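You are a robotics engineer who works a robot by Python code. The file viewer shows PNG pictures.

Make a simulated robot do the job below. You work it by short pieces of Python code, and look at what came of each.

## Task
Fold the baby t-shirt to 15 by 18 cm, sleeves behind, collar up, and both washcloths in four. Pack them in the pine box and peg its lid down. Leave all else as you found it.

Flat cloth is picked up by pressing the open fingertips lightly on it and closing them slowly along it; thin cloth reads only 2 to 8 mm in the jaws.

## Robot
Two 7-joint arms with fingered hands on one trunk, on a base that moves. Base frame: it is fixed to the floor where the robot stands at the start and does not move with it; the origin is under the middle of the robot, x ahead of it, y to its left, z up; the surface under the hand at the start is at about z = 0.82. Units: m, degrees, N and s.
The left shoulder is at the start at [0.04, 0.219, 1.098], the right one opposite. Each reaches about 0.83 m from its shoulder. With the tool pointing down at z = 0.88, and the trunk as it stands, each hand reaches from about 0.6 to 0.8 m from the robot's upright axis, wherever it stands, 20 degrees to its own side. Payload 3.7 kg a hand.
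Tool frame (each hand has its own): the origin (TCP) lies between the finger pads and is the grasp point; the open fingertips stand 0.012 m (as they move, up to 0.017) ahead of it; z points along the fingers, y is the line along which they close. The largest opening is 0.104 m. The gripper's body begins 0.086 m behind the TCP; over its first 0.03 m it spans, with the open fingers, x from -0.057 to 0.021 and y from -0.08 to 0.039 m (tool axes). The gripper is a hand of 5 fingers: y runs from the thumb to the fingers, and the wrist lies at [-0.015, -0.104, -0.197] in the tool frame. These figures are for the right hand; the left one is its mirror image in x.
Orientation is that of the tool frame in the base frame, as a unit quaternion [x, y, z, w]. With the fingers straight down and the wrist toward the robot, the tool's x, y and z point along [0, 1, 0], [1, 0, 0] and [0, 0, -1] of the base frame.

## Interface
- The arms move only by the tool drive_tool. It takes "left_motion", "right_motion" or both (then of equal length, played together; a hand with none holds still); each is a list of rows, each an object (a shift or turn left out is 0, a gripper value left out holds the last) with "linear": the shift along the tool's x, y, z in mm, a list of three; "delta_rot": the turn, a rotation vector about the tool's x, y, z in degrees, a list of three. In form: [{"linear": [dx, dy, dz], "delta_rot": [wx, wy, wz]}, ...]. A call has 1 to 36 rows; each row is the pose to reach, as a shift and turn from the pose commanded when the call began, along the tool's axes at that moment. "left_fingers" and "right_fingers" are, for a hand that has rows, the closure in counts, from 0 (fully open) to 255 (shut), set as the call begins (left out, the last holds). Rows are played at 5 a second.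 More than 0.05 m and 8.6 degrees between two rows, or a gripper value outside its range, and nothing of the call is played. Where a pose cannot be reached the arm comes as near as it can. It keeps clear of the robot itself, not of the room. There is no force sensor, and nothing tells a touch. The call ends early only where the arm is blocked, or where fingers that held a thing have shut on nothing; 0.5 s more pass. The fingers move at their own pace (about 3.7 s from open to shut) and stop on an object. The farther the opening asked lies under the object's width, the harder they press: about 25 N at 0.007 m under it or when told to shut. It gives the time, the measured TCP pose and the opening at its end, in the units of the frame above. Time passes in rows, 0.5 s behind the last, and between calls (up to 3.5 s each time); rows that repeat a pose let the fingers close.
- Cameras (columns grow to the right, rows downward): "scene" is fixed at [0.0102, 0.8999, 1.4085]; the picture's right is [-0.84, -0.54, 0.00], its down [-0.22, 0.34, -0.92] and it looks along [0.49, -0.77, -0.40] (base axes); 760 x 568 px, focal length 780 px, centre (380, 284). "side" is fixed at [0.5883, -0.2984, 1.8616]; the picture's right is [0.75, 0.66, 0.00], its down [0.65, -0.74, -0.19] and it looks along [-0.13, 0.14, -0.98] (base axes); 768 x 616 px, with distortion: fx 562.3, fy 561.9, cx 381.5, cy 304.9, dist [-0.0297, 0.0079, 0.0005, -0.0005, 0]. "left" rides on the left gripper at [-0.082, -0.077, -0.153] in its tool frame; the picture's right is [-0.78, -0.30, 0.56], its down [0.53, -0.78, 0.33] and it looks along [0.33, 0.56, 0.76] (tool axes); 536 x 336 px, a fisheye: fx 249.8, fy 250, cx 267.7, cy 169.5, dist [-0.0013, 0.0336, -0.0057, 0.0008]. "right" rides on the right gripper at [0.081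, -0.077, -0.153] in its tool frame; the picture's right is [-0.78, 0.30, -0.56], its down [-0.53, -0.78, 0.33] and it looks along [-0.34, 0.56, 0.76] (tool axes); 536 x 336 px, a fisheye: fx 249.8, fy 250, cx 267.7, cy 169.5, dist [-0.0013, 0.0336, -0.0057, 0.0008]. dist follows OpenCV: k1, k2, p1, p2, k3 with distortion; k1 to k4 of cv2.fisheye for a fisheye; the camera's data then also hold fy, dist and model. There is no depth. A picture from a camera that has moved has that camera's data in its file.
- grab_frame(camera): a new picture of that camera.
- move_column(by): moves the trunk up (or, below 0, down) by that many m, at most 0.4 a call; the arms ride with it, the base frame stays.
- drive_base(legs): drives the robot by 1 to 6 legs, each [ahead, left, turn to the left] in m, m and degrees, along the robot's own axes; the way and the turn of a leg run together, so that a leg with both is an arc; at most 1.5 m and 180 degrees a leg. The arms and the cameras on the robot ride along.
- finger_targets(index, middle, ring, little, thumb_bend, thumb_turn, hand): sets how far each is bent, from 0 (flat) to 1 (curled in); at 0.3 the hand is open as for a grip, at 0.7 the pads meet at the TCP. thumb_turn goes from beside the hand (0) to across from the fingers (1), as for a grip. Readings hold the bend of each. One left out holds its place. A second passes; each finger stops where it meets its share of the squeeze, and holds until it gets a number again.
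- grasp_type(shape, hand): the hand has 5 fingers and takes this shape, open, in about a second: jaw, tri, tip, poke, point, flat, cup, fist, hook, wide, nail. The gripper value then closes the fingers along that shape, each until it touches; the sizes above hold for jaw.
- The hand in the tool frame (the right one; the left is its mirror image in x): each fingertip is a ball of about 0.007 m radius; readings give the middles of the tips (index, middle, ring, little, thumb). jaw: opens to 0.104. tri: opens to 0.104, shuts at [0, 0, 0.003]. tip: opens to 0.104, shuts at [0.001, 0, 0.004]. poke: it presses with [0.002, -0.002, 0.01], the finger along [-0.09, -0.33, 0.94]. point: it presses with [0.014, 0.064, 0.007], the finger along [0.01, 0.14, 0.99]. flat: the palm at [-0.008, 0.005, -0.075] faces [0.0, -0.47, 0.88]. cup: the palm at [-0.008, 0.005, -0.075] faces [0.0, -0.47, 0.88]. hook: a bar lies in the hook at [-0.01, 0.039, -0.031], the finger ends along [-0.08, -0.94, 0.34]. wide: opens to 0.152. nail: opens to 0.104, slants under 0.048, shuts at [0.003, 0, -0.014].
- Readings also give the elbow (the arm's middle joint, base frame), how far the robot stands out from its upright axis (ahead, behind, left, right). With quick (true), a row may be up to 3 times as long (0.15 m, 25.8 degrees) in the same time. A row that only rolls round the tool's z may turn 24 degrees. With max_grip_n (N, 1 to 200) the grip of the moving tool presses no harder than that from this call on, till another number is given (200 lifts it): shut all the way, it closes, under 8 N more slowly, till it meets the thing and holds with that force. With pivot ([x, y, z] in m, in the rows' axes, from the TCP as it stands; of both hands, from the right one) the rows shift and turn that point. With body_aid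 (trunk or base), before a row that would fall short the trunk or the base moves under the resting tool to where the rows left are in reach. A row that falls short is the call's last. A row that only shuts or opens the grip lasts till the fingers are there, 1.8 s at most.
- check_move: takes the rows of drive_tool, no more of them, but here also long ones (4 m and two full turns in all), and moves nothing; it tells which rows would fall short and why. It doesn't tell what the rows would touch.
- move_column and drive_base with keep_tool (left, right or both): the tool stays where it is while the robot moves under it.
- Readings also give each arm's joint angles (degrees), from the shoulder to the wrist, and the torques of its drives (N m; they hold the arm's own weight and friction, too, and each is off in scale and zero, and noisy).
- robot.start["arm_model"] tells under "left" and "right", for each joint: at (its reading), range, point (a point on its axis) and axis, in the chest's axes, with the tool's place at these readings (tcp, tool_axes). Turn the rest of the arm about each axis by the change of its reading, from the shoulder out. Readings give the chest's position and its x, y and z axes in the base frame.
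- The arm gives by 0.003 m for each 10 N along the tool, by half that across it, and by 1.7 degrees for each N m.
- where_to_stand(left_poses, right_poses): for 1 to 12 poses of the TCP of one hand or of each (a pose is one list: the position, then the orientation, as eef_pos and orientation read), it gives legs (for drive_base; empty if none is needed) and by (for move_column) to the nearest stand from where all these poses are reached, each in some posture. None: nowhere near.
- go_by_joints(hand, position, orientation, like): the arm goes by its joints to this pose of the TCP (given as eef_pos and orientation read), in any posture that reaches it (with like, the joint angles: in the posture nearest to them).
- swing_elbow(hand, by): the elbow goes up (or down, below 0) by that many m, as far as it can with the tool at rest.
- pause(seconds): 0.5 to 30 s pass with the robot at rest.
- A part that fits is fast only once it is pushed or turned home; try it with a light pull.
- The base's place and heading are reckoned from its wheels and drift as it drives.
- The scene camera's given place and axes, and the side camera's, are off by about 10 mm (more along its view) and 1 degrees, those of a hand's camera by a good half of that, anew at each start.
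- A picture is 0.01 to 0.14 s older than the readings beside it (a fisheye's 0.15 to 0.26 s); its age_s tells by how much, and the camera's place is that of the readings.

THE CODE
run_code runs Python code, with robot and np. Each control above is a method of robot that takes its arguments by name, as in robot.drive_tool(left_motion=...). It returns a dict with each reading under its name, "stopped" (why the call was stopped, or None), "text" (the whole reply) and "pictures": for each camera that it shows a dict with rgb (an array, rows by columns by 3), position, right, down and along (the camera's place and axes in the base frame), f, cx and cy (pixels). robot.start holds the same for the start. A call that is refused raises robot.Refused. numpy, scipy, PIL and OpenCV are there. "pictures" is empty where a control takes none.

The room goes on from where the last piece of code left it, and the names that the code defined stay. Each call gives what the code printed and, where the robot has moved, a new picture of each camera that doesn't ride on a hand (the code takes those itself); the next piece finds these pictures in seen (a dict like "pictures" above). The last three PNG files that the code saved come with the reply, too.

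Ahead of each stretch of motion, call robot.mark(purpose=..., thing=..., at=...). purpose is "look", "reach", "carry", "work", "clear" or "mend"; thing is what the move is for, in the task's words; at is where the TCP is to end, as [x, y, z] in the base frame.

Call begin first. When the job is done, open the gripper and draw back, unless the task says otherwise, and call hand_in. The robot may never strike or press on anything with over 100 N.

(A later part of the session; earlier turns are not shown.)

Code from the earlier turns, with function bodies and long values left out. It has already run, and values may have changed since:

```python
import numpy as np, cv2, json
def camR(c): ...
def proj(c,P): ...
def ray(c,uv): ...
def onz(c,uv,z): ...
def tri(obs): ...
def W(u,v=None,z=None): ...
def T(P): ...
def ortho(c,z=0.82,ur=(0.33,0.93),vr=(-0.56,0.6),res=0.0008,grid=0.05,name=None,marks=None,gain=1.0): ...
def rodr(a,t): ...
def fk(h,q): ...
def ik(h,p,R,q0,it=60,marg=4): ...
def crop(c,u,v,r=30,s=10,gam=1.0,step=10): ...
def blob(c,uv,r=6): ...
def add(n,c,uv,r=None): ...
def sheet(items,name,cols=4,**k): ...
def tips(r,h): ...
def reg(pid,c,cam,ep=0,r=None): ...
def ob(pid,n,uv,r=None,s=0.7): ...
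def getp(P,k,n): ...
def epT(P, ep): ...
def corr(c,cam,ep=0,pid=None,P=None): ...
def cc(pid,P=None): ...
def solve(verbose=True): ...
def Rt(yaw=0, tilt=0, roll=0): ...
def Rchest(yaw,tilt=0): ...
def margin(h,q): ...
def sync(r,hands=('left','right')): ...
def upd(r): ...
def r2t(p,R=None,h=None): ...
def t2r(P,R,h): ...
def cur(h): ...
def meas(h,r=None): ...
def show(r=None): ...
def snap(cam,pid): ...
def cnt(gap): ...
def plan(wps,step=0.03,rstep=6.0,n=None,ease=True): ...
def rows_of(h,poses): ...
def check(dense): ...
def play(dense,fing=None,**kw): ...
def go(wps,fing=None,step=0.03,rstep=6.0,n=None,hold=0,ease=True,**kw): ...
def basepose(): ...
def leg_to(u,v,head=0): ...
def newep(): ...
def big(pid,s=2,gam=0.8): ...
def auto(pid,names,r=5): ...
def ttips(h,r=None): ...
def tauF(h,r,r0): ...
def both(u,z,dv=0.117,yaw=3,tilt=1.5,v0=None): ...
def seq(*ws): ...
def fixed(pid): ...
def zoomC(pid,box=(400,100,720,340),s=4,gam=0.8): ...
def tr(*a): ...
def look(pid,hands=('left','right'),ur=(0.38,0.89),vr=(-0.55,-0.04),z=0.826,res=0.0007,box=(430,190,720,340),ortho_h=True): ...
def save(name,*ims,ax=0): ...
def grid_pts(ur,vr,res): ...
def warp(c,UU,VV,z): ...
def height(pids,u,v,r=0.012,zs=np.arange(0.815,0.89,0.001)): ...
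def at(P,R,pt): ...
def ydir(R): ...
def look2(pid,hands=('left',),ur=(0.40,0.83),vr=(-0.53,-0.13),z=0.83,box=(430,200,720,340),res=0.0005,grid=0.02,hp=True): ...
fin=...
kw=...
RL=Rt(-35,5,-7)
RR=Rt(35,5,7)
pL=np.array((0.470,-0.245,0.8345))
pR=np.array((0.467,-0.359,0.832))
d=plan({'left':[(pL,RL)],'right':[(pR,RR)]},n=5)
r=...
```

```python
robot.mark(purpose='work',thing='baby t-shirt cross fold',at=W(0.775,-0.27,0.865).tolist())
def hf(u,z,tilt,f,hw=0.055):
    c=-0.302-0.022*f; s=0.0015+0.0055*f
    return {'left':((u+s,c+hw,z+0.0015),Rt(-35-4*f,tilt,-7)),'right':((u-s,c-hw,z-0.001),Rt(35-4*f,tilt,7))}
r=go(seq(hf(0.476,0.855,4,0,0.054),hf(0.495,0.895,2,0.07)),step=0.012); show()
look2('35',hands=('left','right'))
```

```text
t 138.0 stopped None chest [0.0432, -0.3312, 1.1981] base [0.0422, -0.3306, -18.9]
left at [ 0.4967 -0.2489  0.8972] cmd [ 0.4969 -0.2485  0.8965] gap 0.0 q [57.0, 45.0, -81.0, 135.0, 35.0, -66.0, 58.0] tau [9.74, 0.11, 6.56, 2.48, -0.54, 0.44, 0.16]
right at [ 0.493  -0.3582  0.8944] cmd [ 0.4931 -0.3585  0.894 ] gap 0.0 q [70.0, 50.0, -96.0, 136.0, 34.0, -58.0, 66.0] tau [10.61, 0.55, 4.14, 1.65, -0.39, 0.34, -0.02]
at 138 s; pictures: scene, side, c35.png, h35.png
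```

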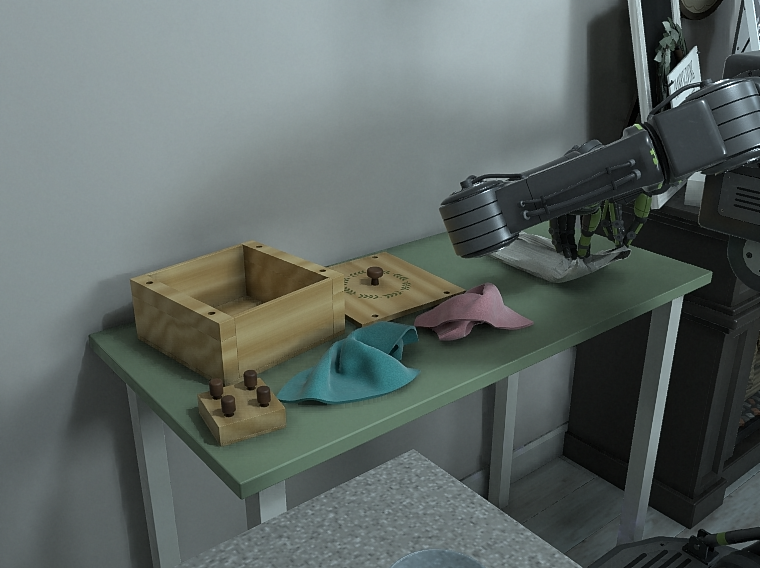

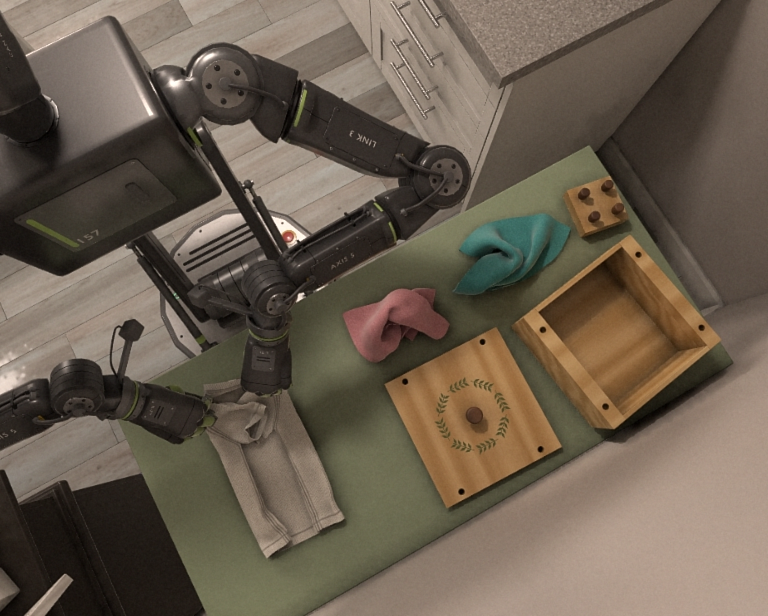

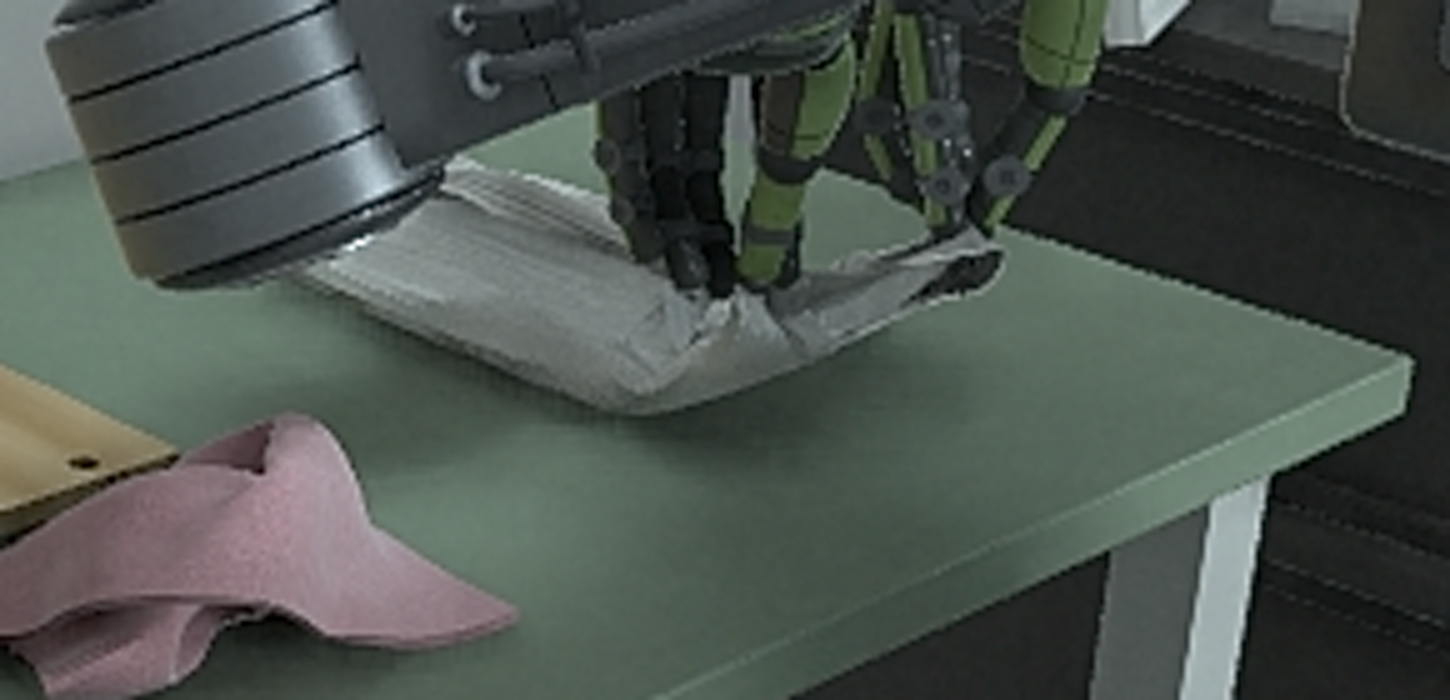

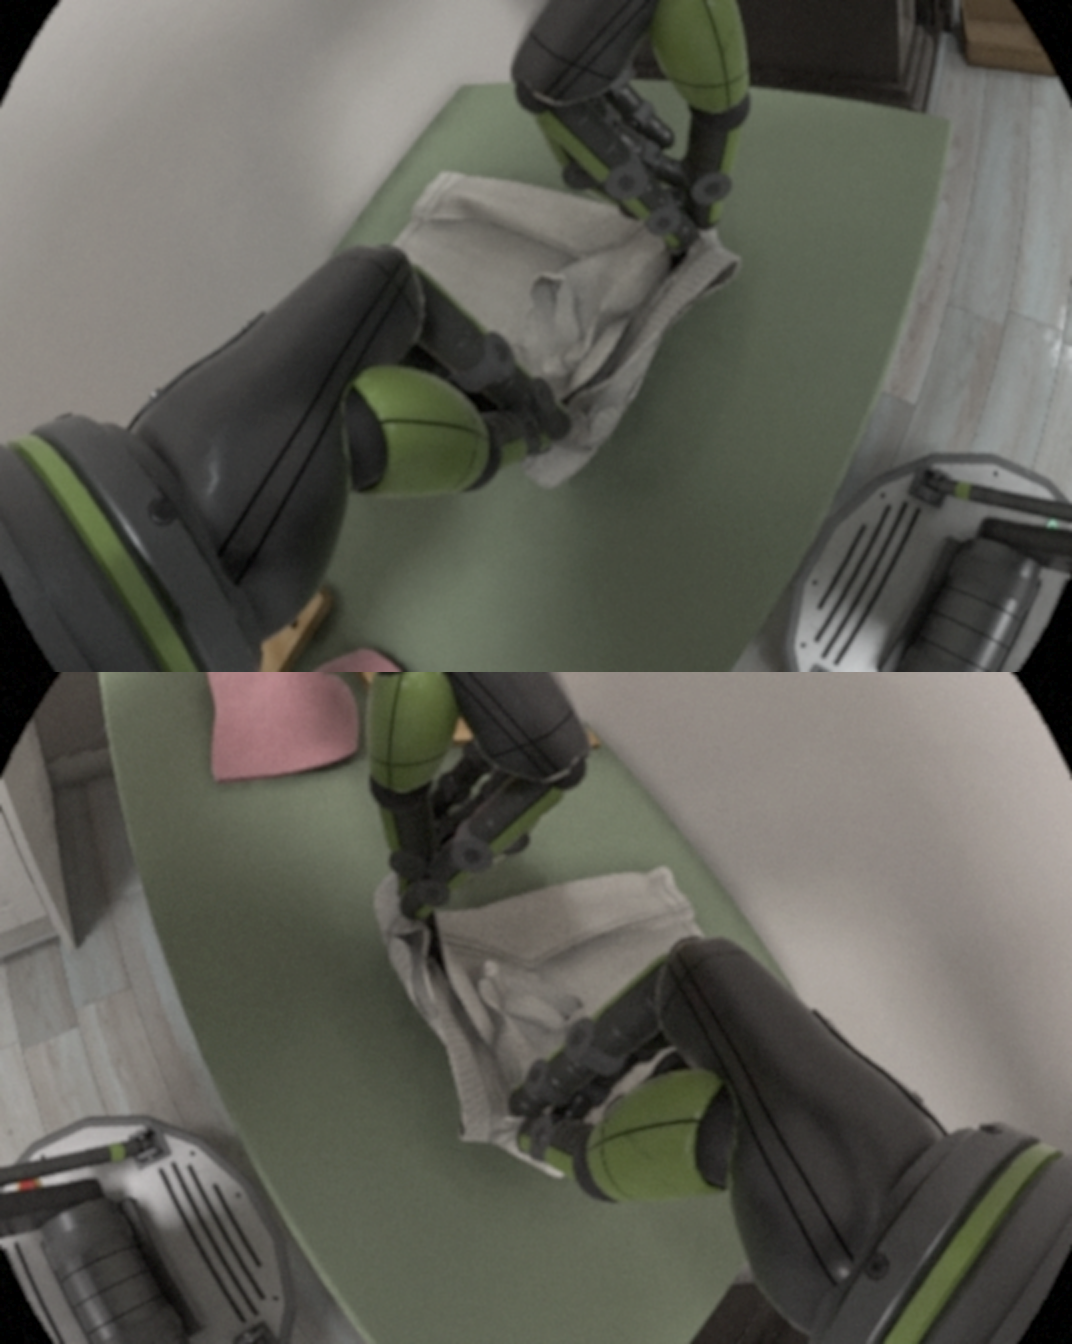

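```python
d=plan(seq(hf(0.555,0.945,-1,0.27),hf(0.635,0.958,-5,0.54),hf(0.705,0.928,-10,0.78),hf(0.745,0.888,-14,0.92)),step=0.016); print(check(d)[:60])
r=play(d); show(); look2('36',hands=('left','right'),ur=(0.52,0.88),vr=(-0.48,-0.16))
save('a.png',ortho(cc('S36'),ur=(0.52,0.88),vr=(-0.48,-0.16),res=0.0005,z=0.84,grid=0.02,gain=1.25),ortho(cc('L36'),ur=(0.52,0.88),vr=(-0.48,-0.16),res=0.0005,z=0.84,grid=0.02,gain=1.25),ax=1)
```

```text
every row is in reach
left fingertips at the last pose, as n
t 143.2 stopped None chest [0.0453, -0.3324, 1.1971] base [0.0422, -0.3306, -18.9]
left at [ 0.7511 -0.2672  0.8906] cmd [ 0.7516 -0.2672  0.8895] gap 0.0 q [74.0, 12.0, -76.0, 54.0, 76.0, -66.0, 4.0] tau [17.34, -1.25, 5.9, 2.07, -0.1, 0.51, 0.16]
right at [ 0.7384 -0.3773  0.8871] cmd [ 0.7384 -0.3772  0.887 ] gap 0.0 q [80.0, 23.0, -92.0, 66.0, 85.0, -57.0, 14.0] tau [18.33, 0.01, 4.59, -0.24, 0.11, 0.44, 0.01]
at 144 s; pictures: scene, side, c36.png, h36.png, a.png
```

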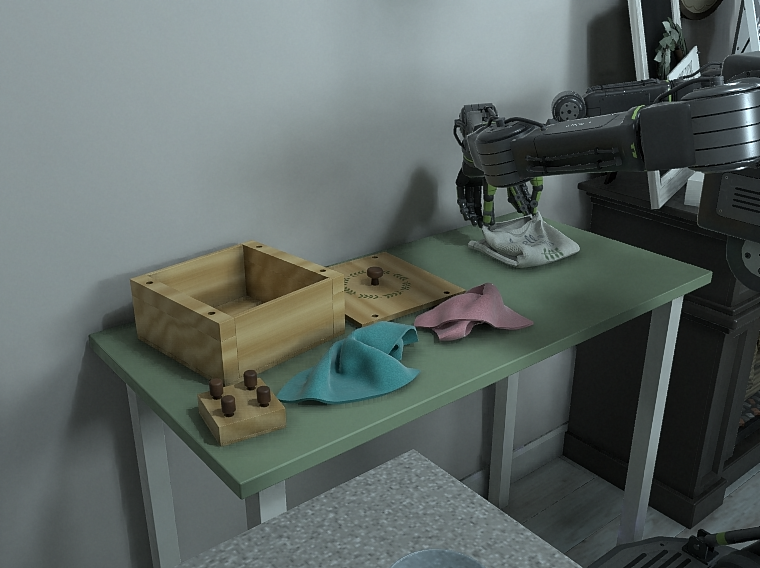

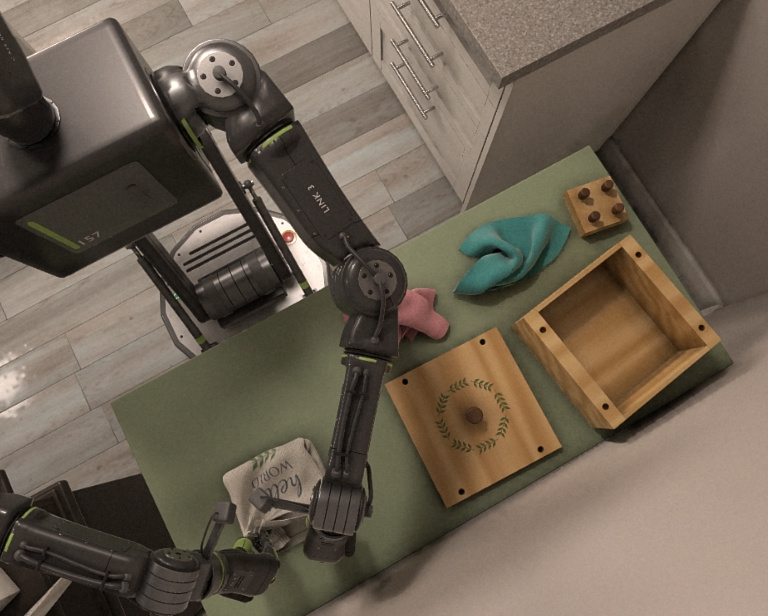

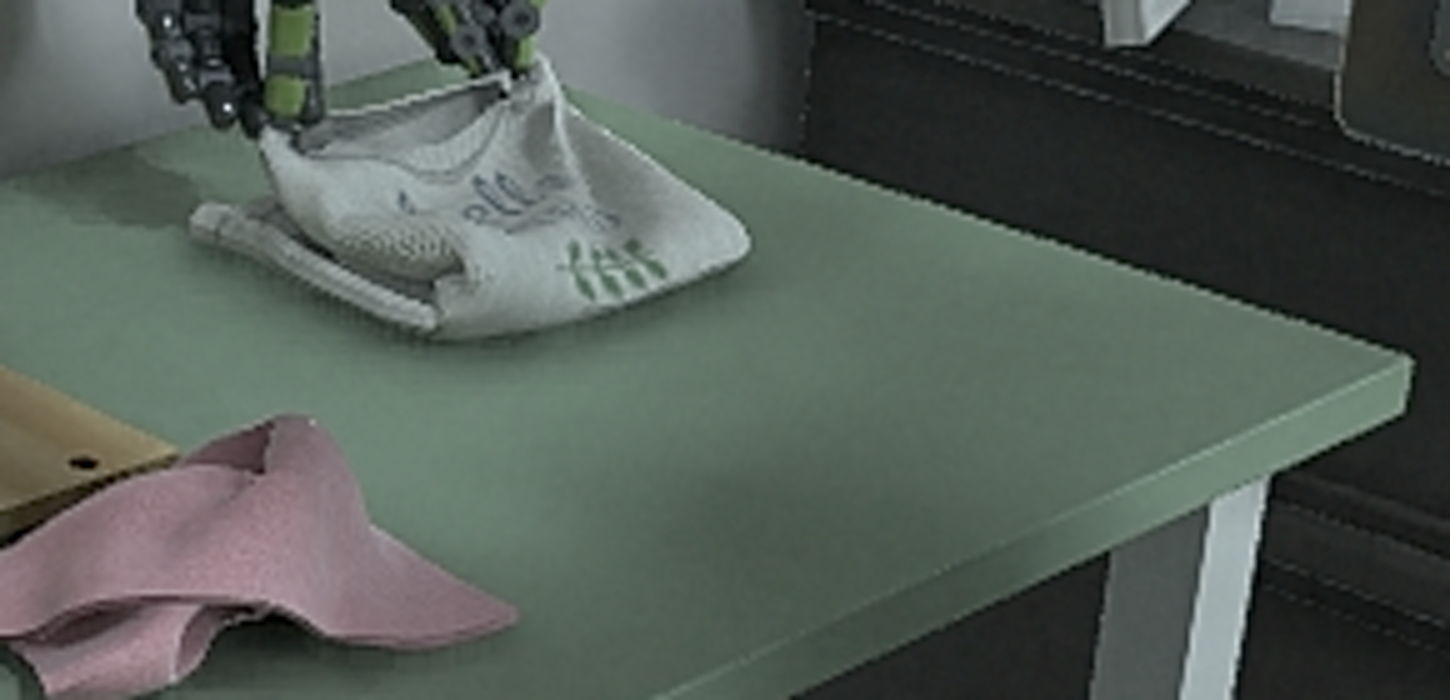

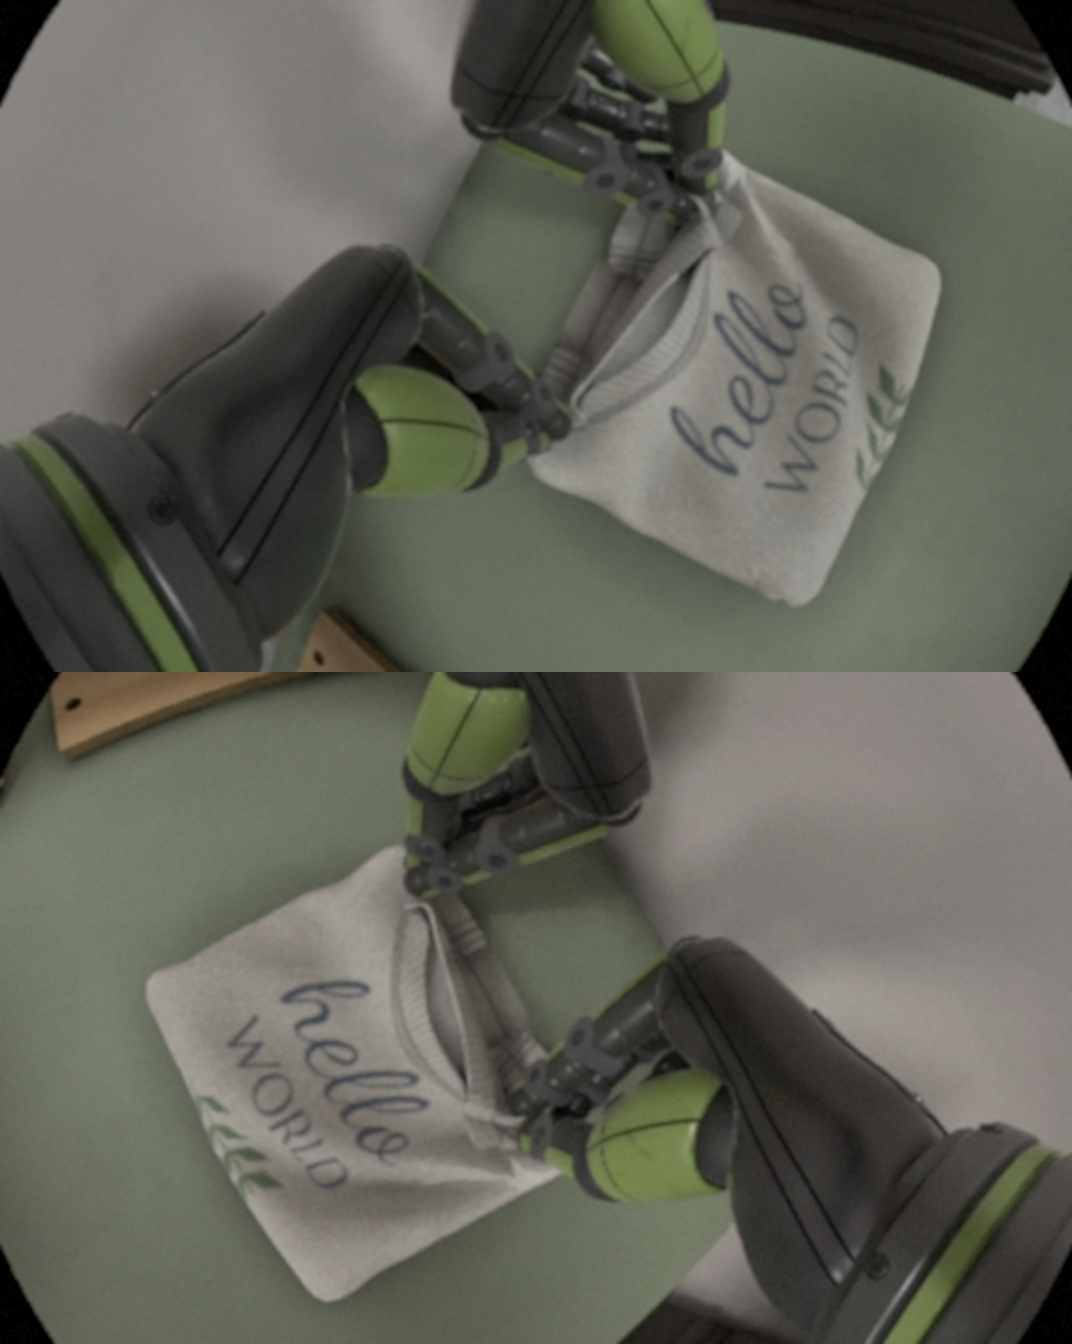

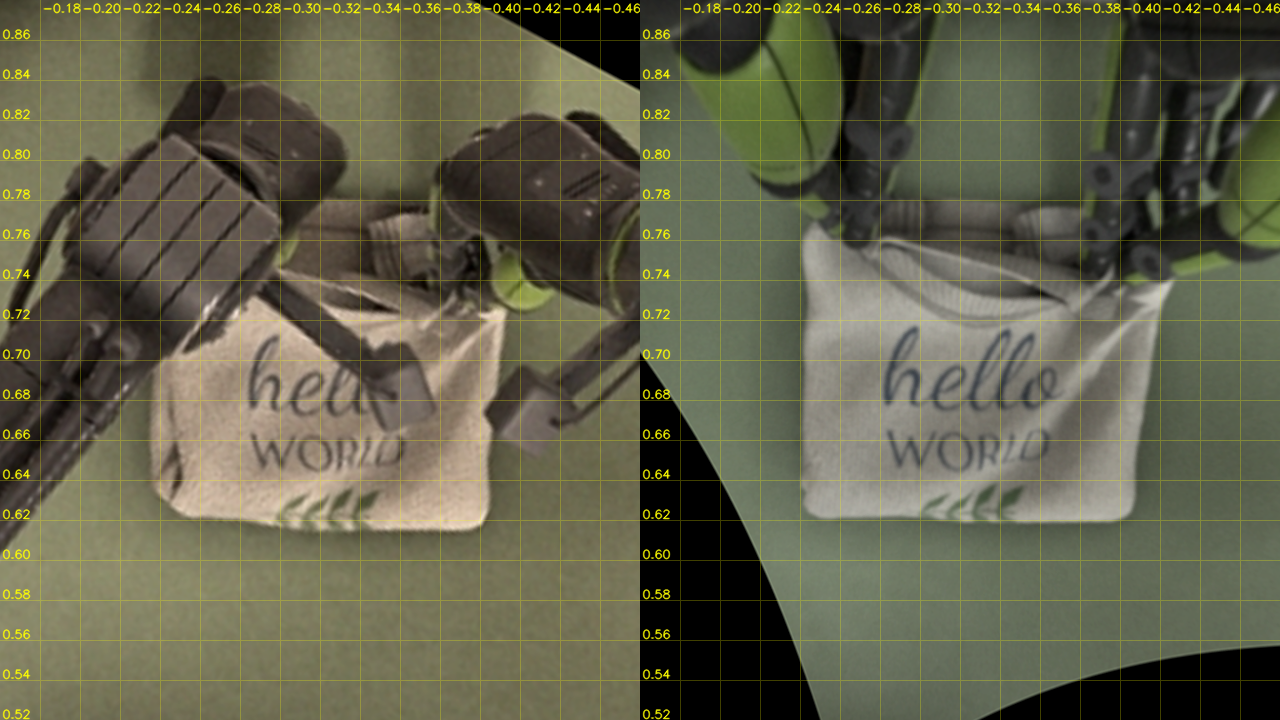

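```python
d=plan({'left':[((0.772,-0.269,0.878),Rt(-39,-16,-7)),((0.785,-0.270,0.864),Rt(-39,-17,-7))],'right':[((0.764,-0.378,0.876),Rt(31,-16,7)),((0.780,-0.378,0.861),Rt(31,-17,7))]},step=0.01); print(check(d)[:60])
r=play(d); show(); look2('37',hands=('left','right'),ur=(0.56,0.88),vr=(-0.46,-0.18),z=0.836,box=(440,200,620,290),hp=False)
```

```text
every row is in reach
left fingertips at the last pose, as n
t 147.1 stopped None chest [0.0453, -0.3326, 1.1978] base [0.0422, -0.3306, -18.9]
left at [ 0.7867 -0.2705  0.8656] cmd [ 0.785 -0.27   0.864] gap 0.0 q [76.0, -10.0, -46.0, 9.0, 56.0, -66.0, -22.0] tau [17.96, -1.98, 1.9, 4.07, 0.17, 0.35, 0.13]
right at [ 0.7792 -0.3785  0.8616] cmd [ 0.78  -0.378  0.861] gap 0.0 q [78.0, 11.0, -88.0, 39.0, 90.0, -60.0, -2.0] tau [20.11, -0.37, 2.67, 0.3, 0.33, 0.25, -0.03]
at 147 s; pictures: scene, side, a37.png, c37.png
```

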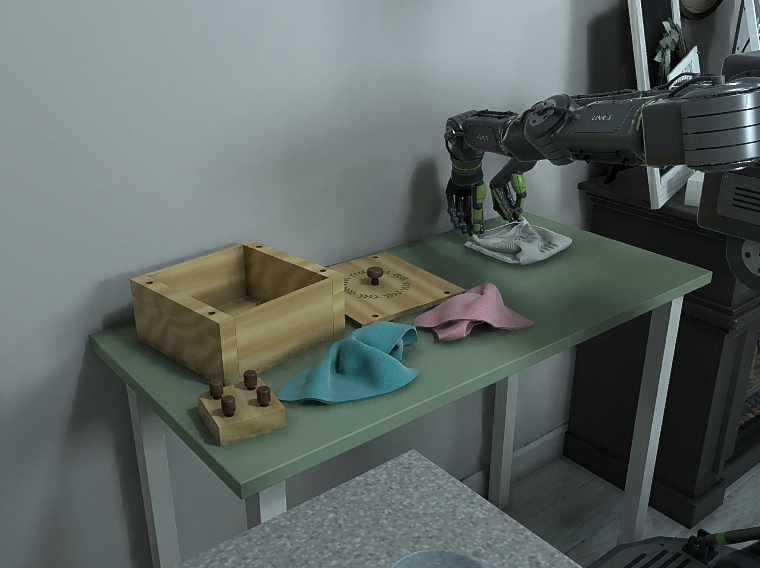

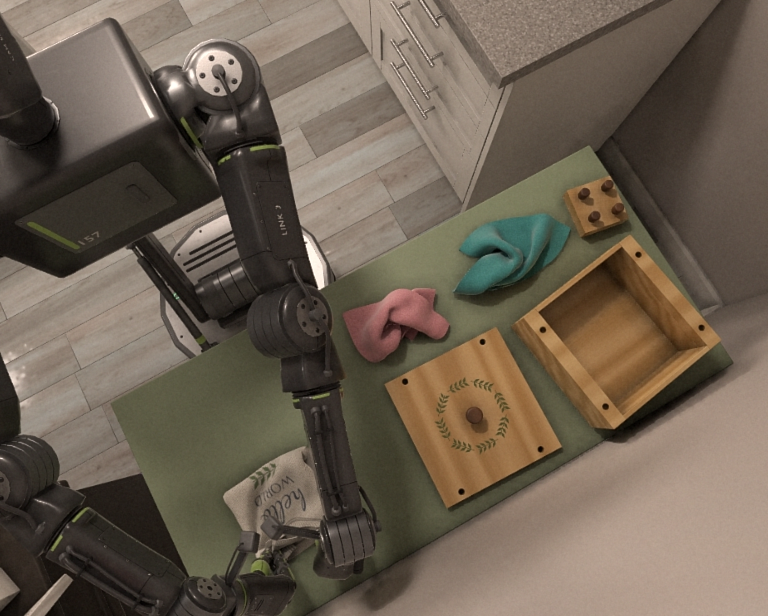

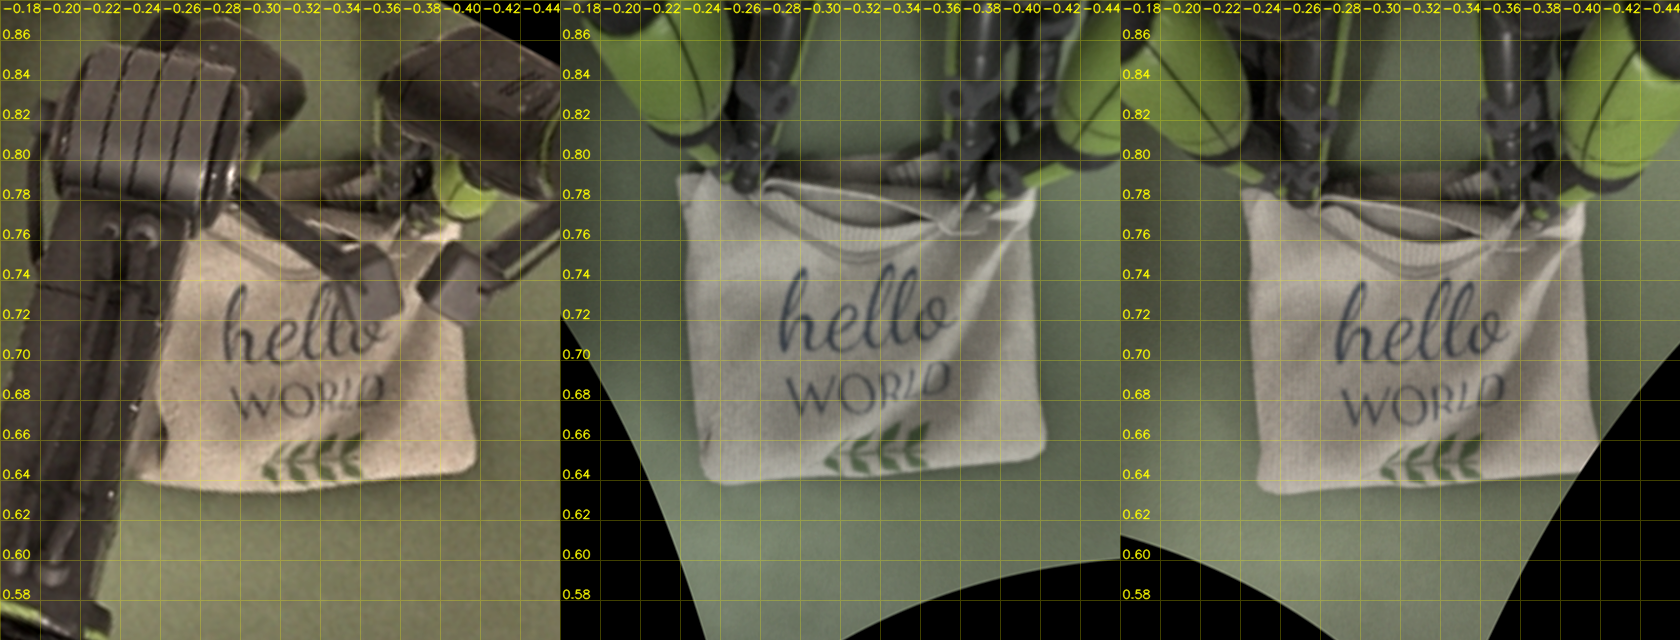

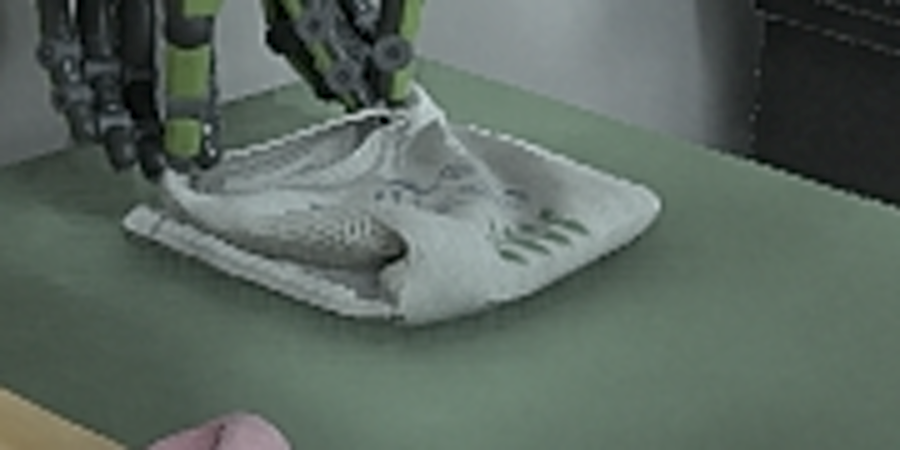

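```python
robot.mark(purpose='clear',thing='baby t-shirt cross fold',at=W(0.74,-0.22,0.93).tolist())
r=go({'left':[((0.790,-0.270,0.858),Rt(-37,-4,-7))],'right':[((0.786,-0.379,0.855),Rt(31,-4,7))]},n=5,fing={'left':cnt(0.02),'right':cnt(0.02)},ease=False)
d=plan({'left':[((0.803,-0.270,0.855),Rt(-35,6,-7)),((0.822,-0.270,0.855),Rt(-33,12,-7)),((0.818,-0.262,0.89),Rt(-32,12,-6)),((0.72,-0.20,0.94),Rt(-25,5,0))],'right':[((0.801,-0.379,0.852),Rt(31,6,7)),((0.822,-0.379,0.852),Rt(30,12,7)),((0.817,-0.387,0.888),Rt(30,12,6)),((0.70,-0.42,0.94),Rt(25,5,0))]},step=0.016,rstep=4); print(check(d)[:60])
r=play(d); show(); look2('38',hands=('left','right'),ur=(0.56,0.88),vr=(-0.46,-0.18),z=0.836,box=(440,200,620,290),hp=True)
save('c38.png',zoomC('38',(440,200,620,290),7),ortho(cc('S38'),ur=(0.60,0.86),vr=(-0.46,-0.2),res=0.0004,z=0.836,grid=0.02,gain=1.25),ax=1)
```

```text
every row is in reach
left fingertips at the last pose, as n
t 154.3 stopped None chest [0.0444, -0.3318, 1.1973] base [0.0422, -0.3306, -18.9]
left at [ 0.7196 -0.1993  0.9422] cmd [ 0.72 -0.2   0.94] gap 0.0182 q [52.0, 28.0, -47.0, 97.0, 40.0, -74.0, 24.0] tau [13.82, -0.53, 6.57, 3.41, -0.38, 0.75, 0.15]
right at [ 0.6989 -0.4199  0.9404] cmd [ 0.7  -0.42  0.94] gap 0.0214 q [79.0, 45.0, -89.0, 103.0, 53.0, -52.0, 44.0] tau [15.07, -0.22, 5.79, -0.12, -0.13, 0.61, -0.11]
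at 154 s; pictures: scene, side, a38.png, h38.png, c38.png
```

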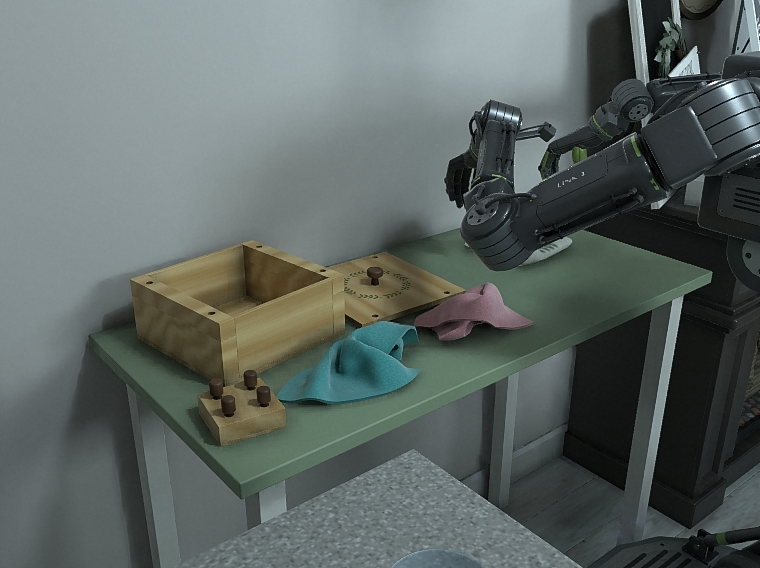

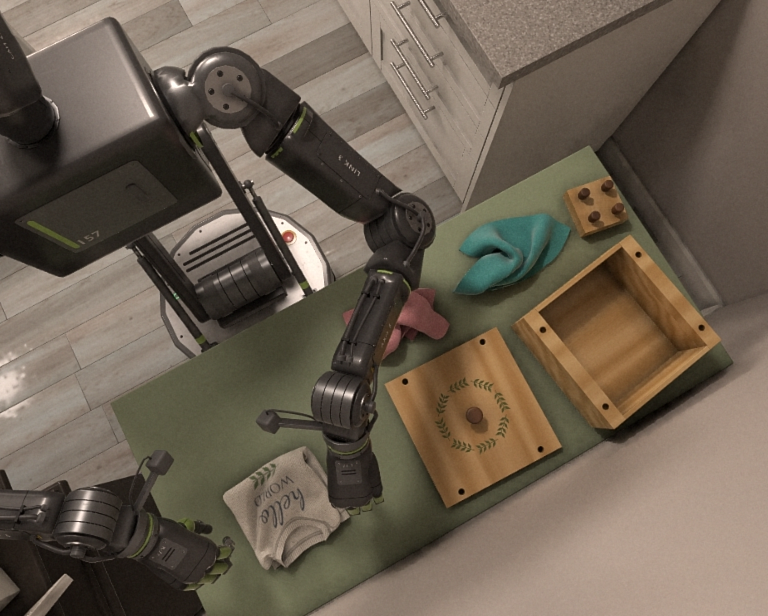

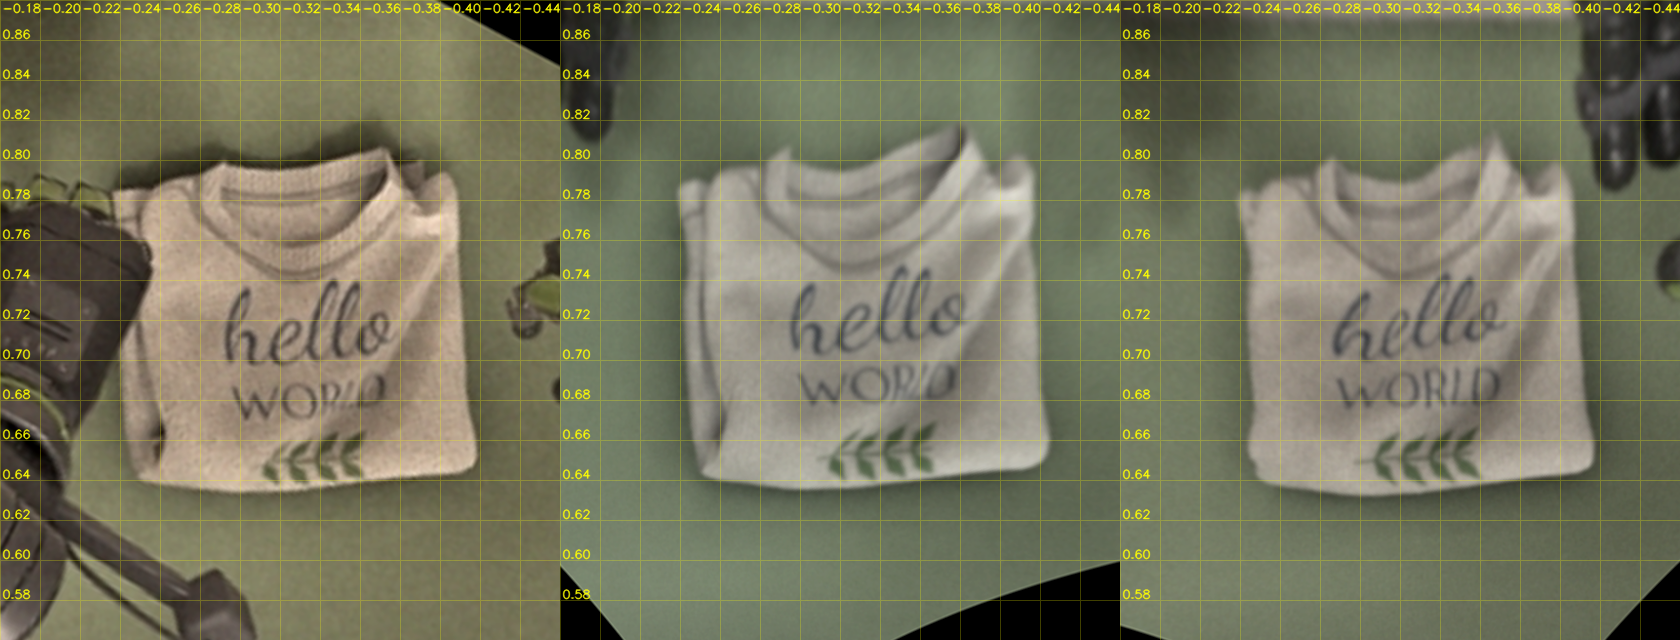

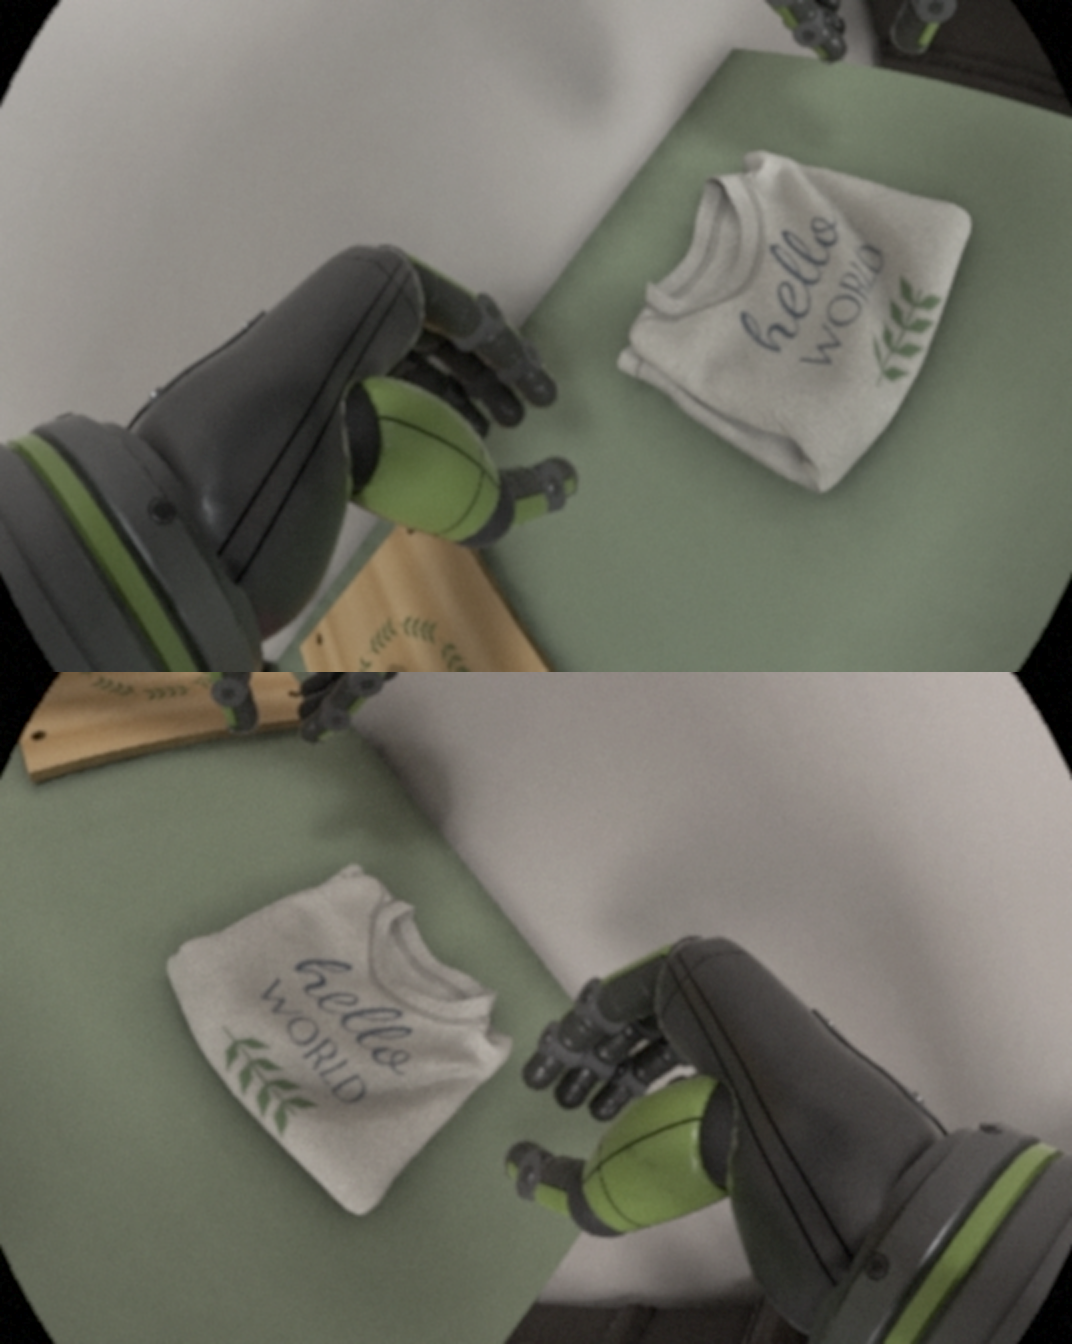

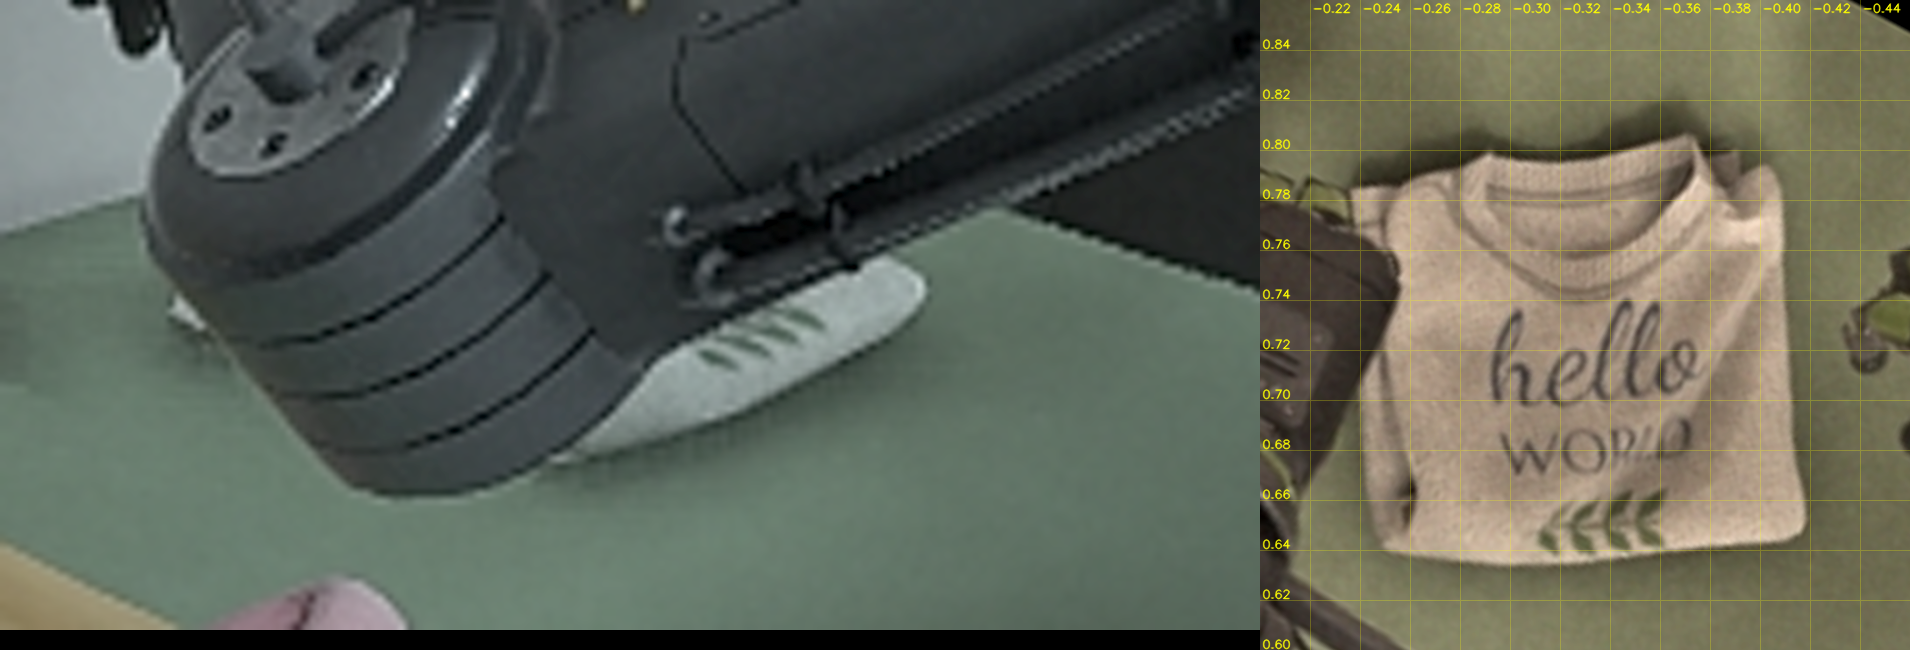

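```python
def s2px(u,v,z=0.836,pid='S38'): return tuple(proj(cc(pid),W(u,v,z)))
print('tipR');tr(('L38',(357,88.5)),('R38',(247.5,161)),('S38',s2px(0.806,-0.373)))
print('tipL');tr(('L38',(324.5,141)),('R38',(204.5,116)),('S38',s2px(0.799,-0.292)))
print('hemL');tr(('L38',(309,179)),('R38',(177,96)),('S38',s2px(0.785,-0.237)))
print('earR');tr(('L38',(485,108)),('R38',(180,271)),('S38',s2px(0.648,-0.416)))
print('earL');tr(('L38',(412,245.5)),('R38',(88,139)),('S38',s2px(0.641,-0.25)))
for u,v in [(0.715,-0.30),(0.72,-0.36),(0.68,-0.31),(0.683,-0.36),(0.65,-0.32),(0.655,-0.35),(0.745,-0.333),(0.775,-0.285),(0.78,-0.333),(0.77,-0.385)]:
    print(u,v,height(['L38','R38'],u,v,r=0.012))
```

```text
tipR
[ 0.8016 -0.3707  0.85  ] [[-1.8, 2.4], [2.0, 0.4], [-1.5, -0.8]]
tipL
[ 0.7954 -0.2896  0.846 ] [[-0.2, 2.2], [3.2, 0.2], [-0.4, -1.3]]
hemL
[ 0.7853 -0.2398  0.8358] [[0.2, 3.6], [1.7, -0.7], [-1.3, 0.9]]
earR
[ 0.6472 -0.4144  0.843 ] [[-0.0, 0.8], [0.9, -0.8], [-0.5, -0.3]]
earL
[ 0.6428 -0.2503  0.8448] [[-1.9, -0.3], [-3.0, 1.0], [-0.4, 1.4]]
0.715 -0.3 (np.float64(0.844), 0.43)
0.72 -0.36 (np.float64(0.848), 0.44)
0.68 -0.31 (np.float64(0.84), 0.76)
0.683 -0.36 (np.float64(0.848), 0.78)
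0.65 -0.32 (np.float64(0.849), 0.69)
0.655 -0.35 (np.float64(0.824), 0.76)
0.745 -0.333 (np.float64(0.888), 0.46)
0.775 -0.285 (np.float64(0.89), 0.84)
0.78 -0.333 (np.float64(0.83), 0.29)
0.77 -0.385 (np.float64(0.861), 0.8)
at 154 s; pictures: none, as the robot has not moved
```

```python
robot.mark(purpose='work',thing='baby t-shirt width',at=W(0.72,-0.246,0.838).tolist())
RL=Rt(6.5,0,-5); RR=Rt(0.5,0,22); cv_=-0.3255; cu=0.718
def sq(hw,dz=0): return {'left':((cu-0.061*hw,cv_+hw+0.010,0.838+dz),RL),'right':((cu+0.061*hw,cv_-hw-0.009,0.841+dz),RR)}
d=plan(seq(sq(0.105,0.055),sq(0.100,0.02),sq(0.098)),n=15); d2=seq(sq(0.069))
print(check({h:d[h]+d2[h] for h in d})[:60])
r=play(d,fing={'left':cnt(0.095),'right':cnt(0.095)}); show()
r=go(d2,n=8); show(); print(ttips('left'),ttips('right'))
look2('39',hands=('left','right'),ur=(0.56,0.88),vr=(-0.46,-0.18),z=0.836,box=None,hp=True)
```

```text
every row is in reach
left fingertips at the last pose, as n
t 157.8 stopped None chest [0.0442, -0.3321, 1.1977] base [0.0422, -0.3306, -18.9]
left at [ 0.7122 -0.2174  0.84  ] cmd [ 0.712  -0.2175  0.838 ] gap 0.095 q [42.0, 18.0, -50.0, 90.0, 15.0, -79.0, 56.0] tau [13.02, -2.02, 5.48, 4.65, -0.72, 0.53, 0.19]
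right at [ 0.7234 -0.4322  0.8415] cmd [ 0.724  -0.4325  0.841 ] gap 0.0941 q [64.0, 43.0, -85.0, 88.0, 50.0, -38.0, 66.0] tau [14.5, 2.01, 5.13, 1.32, -0.13, 0.53, -0.05]
t 160.4 stopped None chest [0.0441, -0.3322, 1.1977] base [0.0422, -0.3306, -18.9]
left at [ 0.7147 -0.246   0.8394] cmd [ 0.7138 -0.2465  0.838 ] gap 0.095 q [43.0, 14.0, -51.0, 87.0, 13.0, -80.0, 58.0] tau [12.69, -2.05, 5.36, 4.5, -0.56, 0.57, 0.14]
right at [ 0.7213 -0.403   0.8414] cmd [ 0.7222 -0.4035  0.841 ] gap 0.0941 q [63.0, 39.0, -84.0, 88.0, 46.0, -41.0, 69.0] tau [15.31, 1.65, 5.22, 1.11, -0.09, 0.59, -0.13]
[[ 0.7702 -0.246   0.836 ]
 [ 0.7676 -0.229   0.8347]
 [ 0.7663 -0.2136  0.8366]
 [ 0.763  -0.1956  0.8527]
 [ 0.6599 -0.2526  0.8362]] [[ 0.7751 -0.3948  0.8396]
 [ 0.7766 -0.4117  0.8334]
 [ 0.7768 -0.4272  0.8302]
 [ 0.7738 -0.4477  0.84  ]
 [ 0.6654 -0.4024  0.838 ]]
at 161 s; pictures: scene, side, a39.png, h39.png
```

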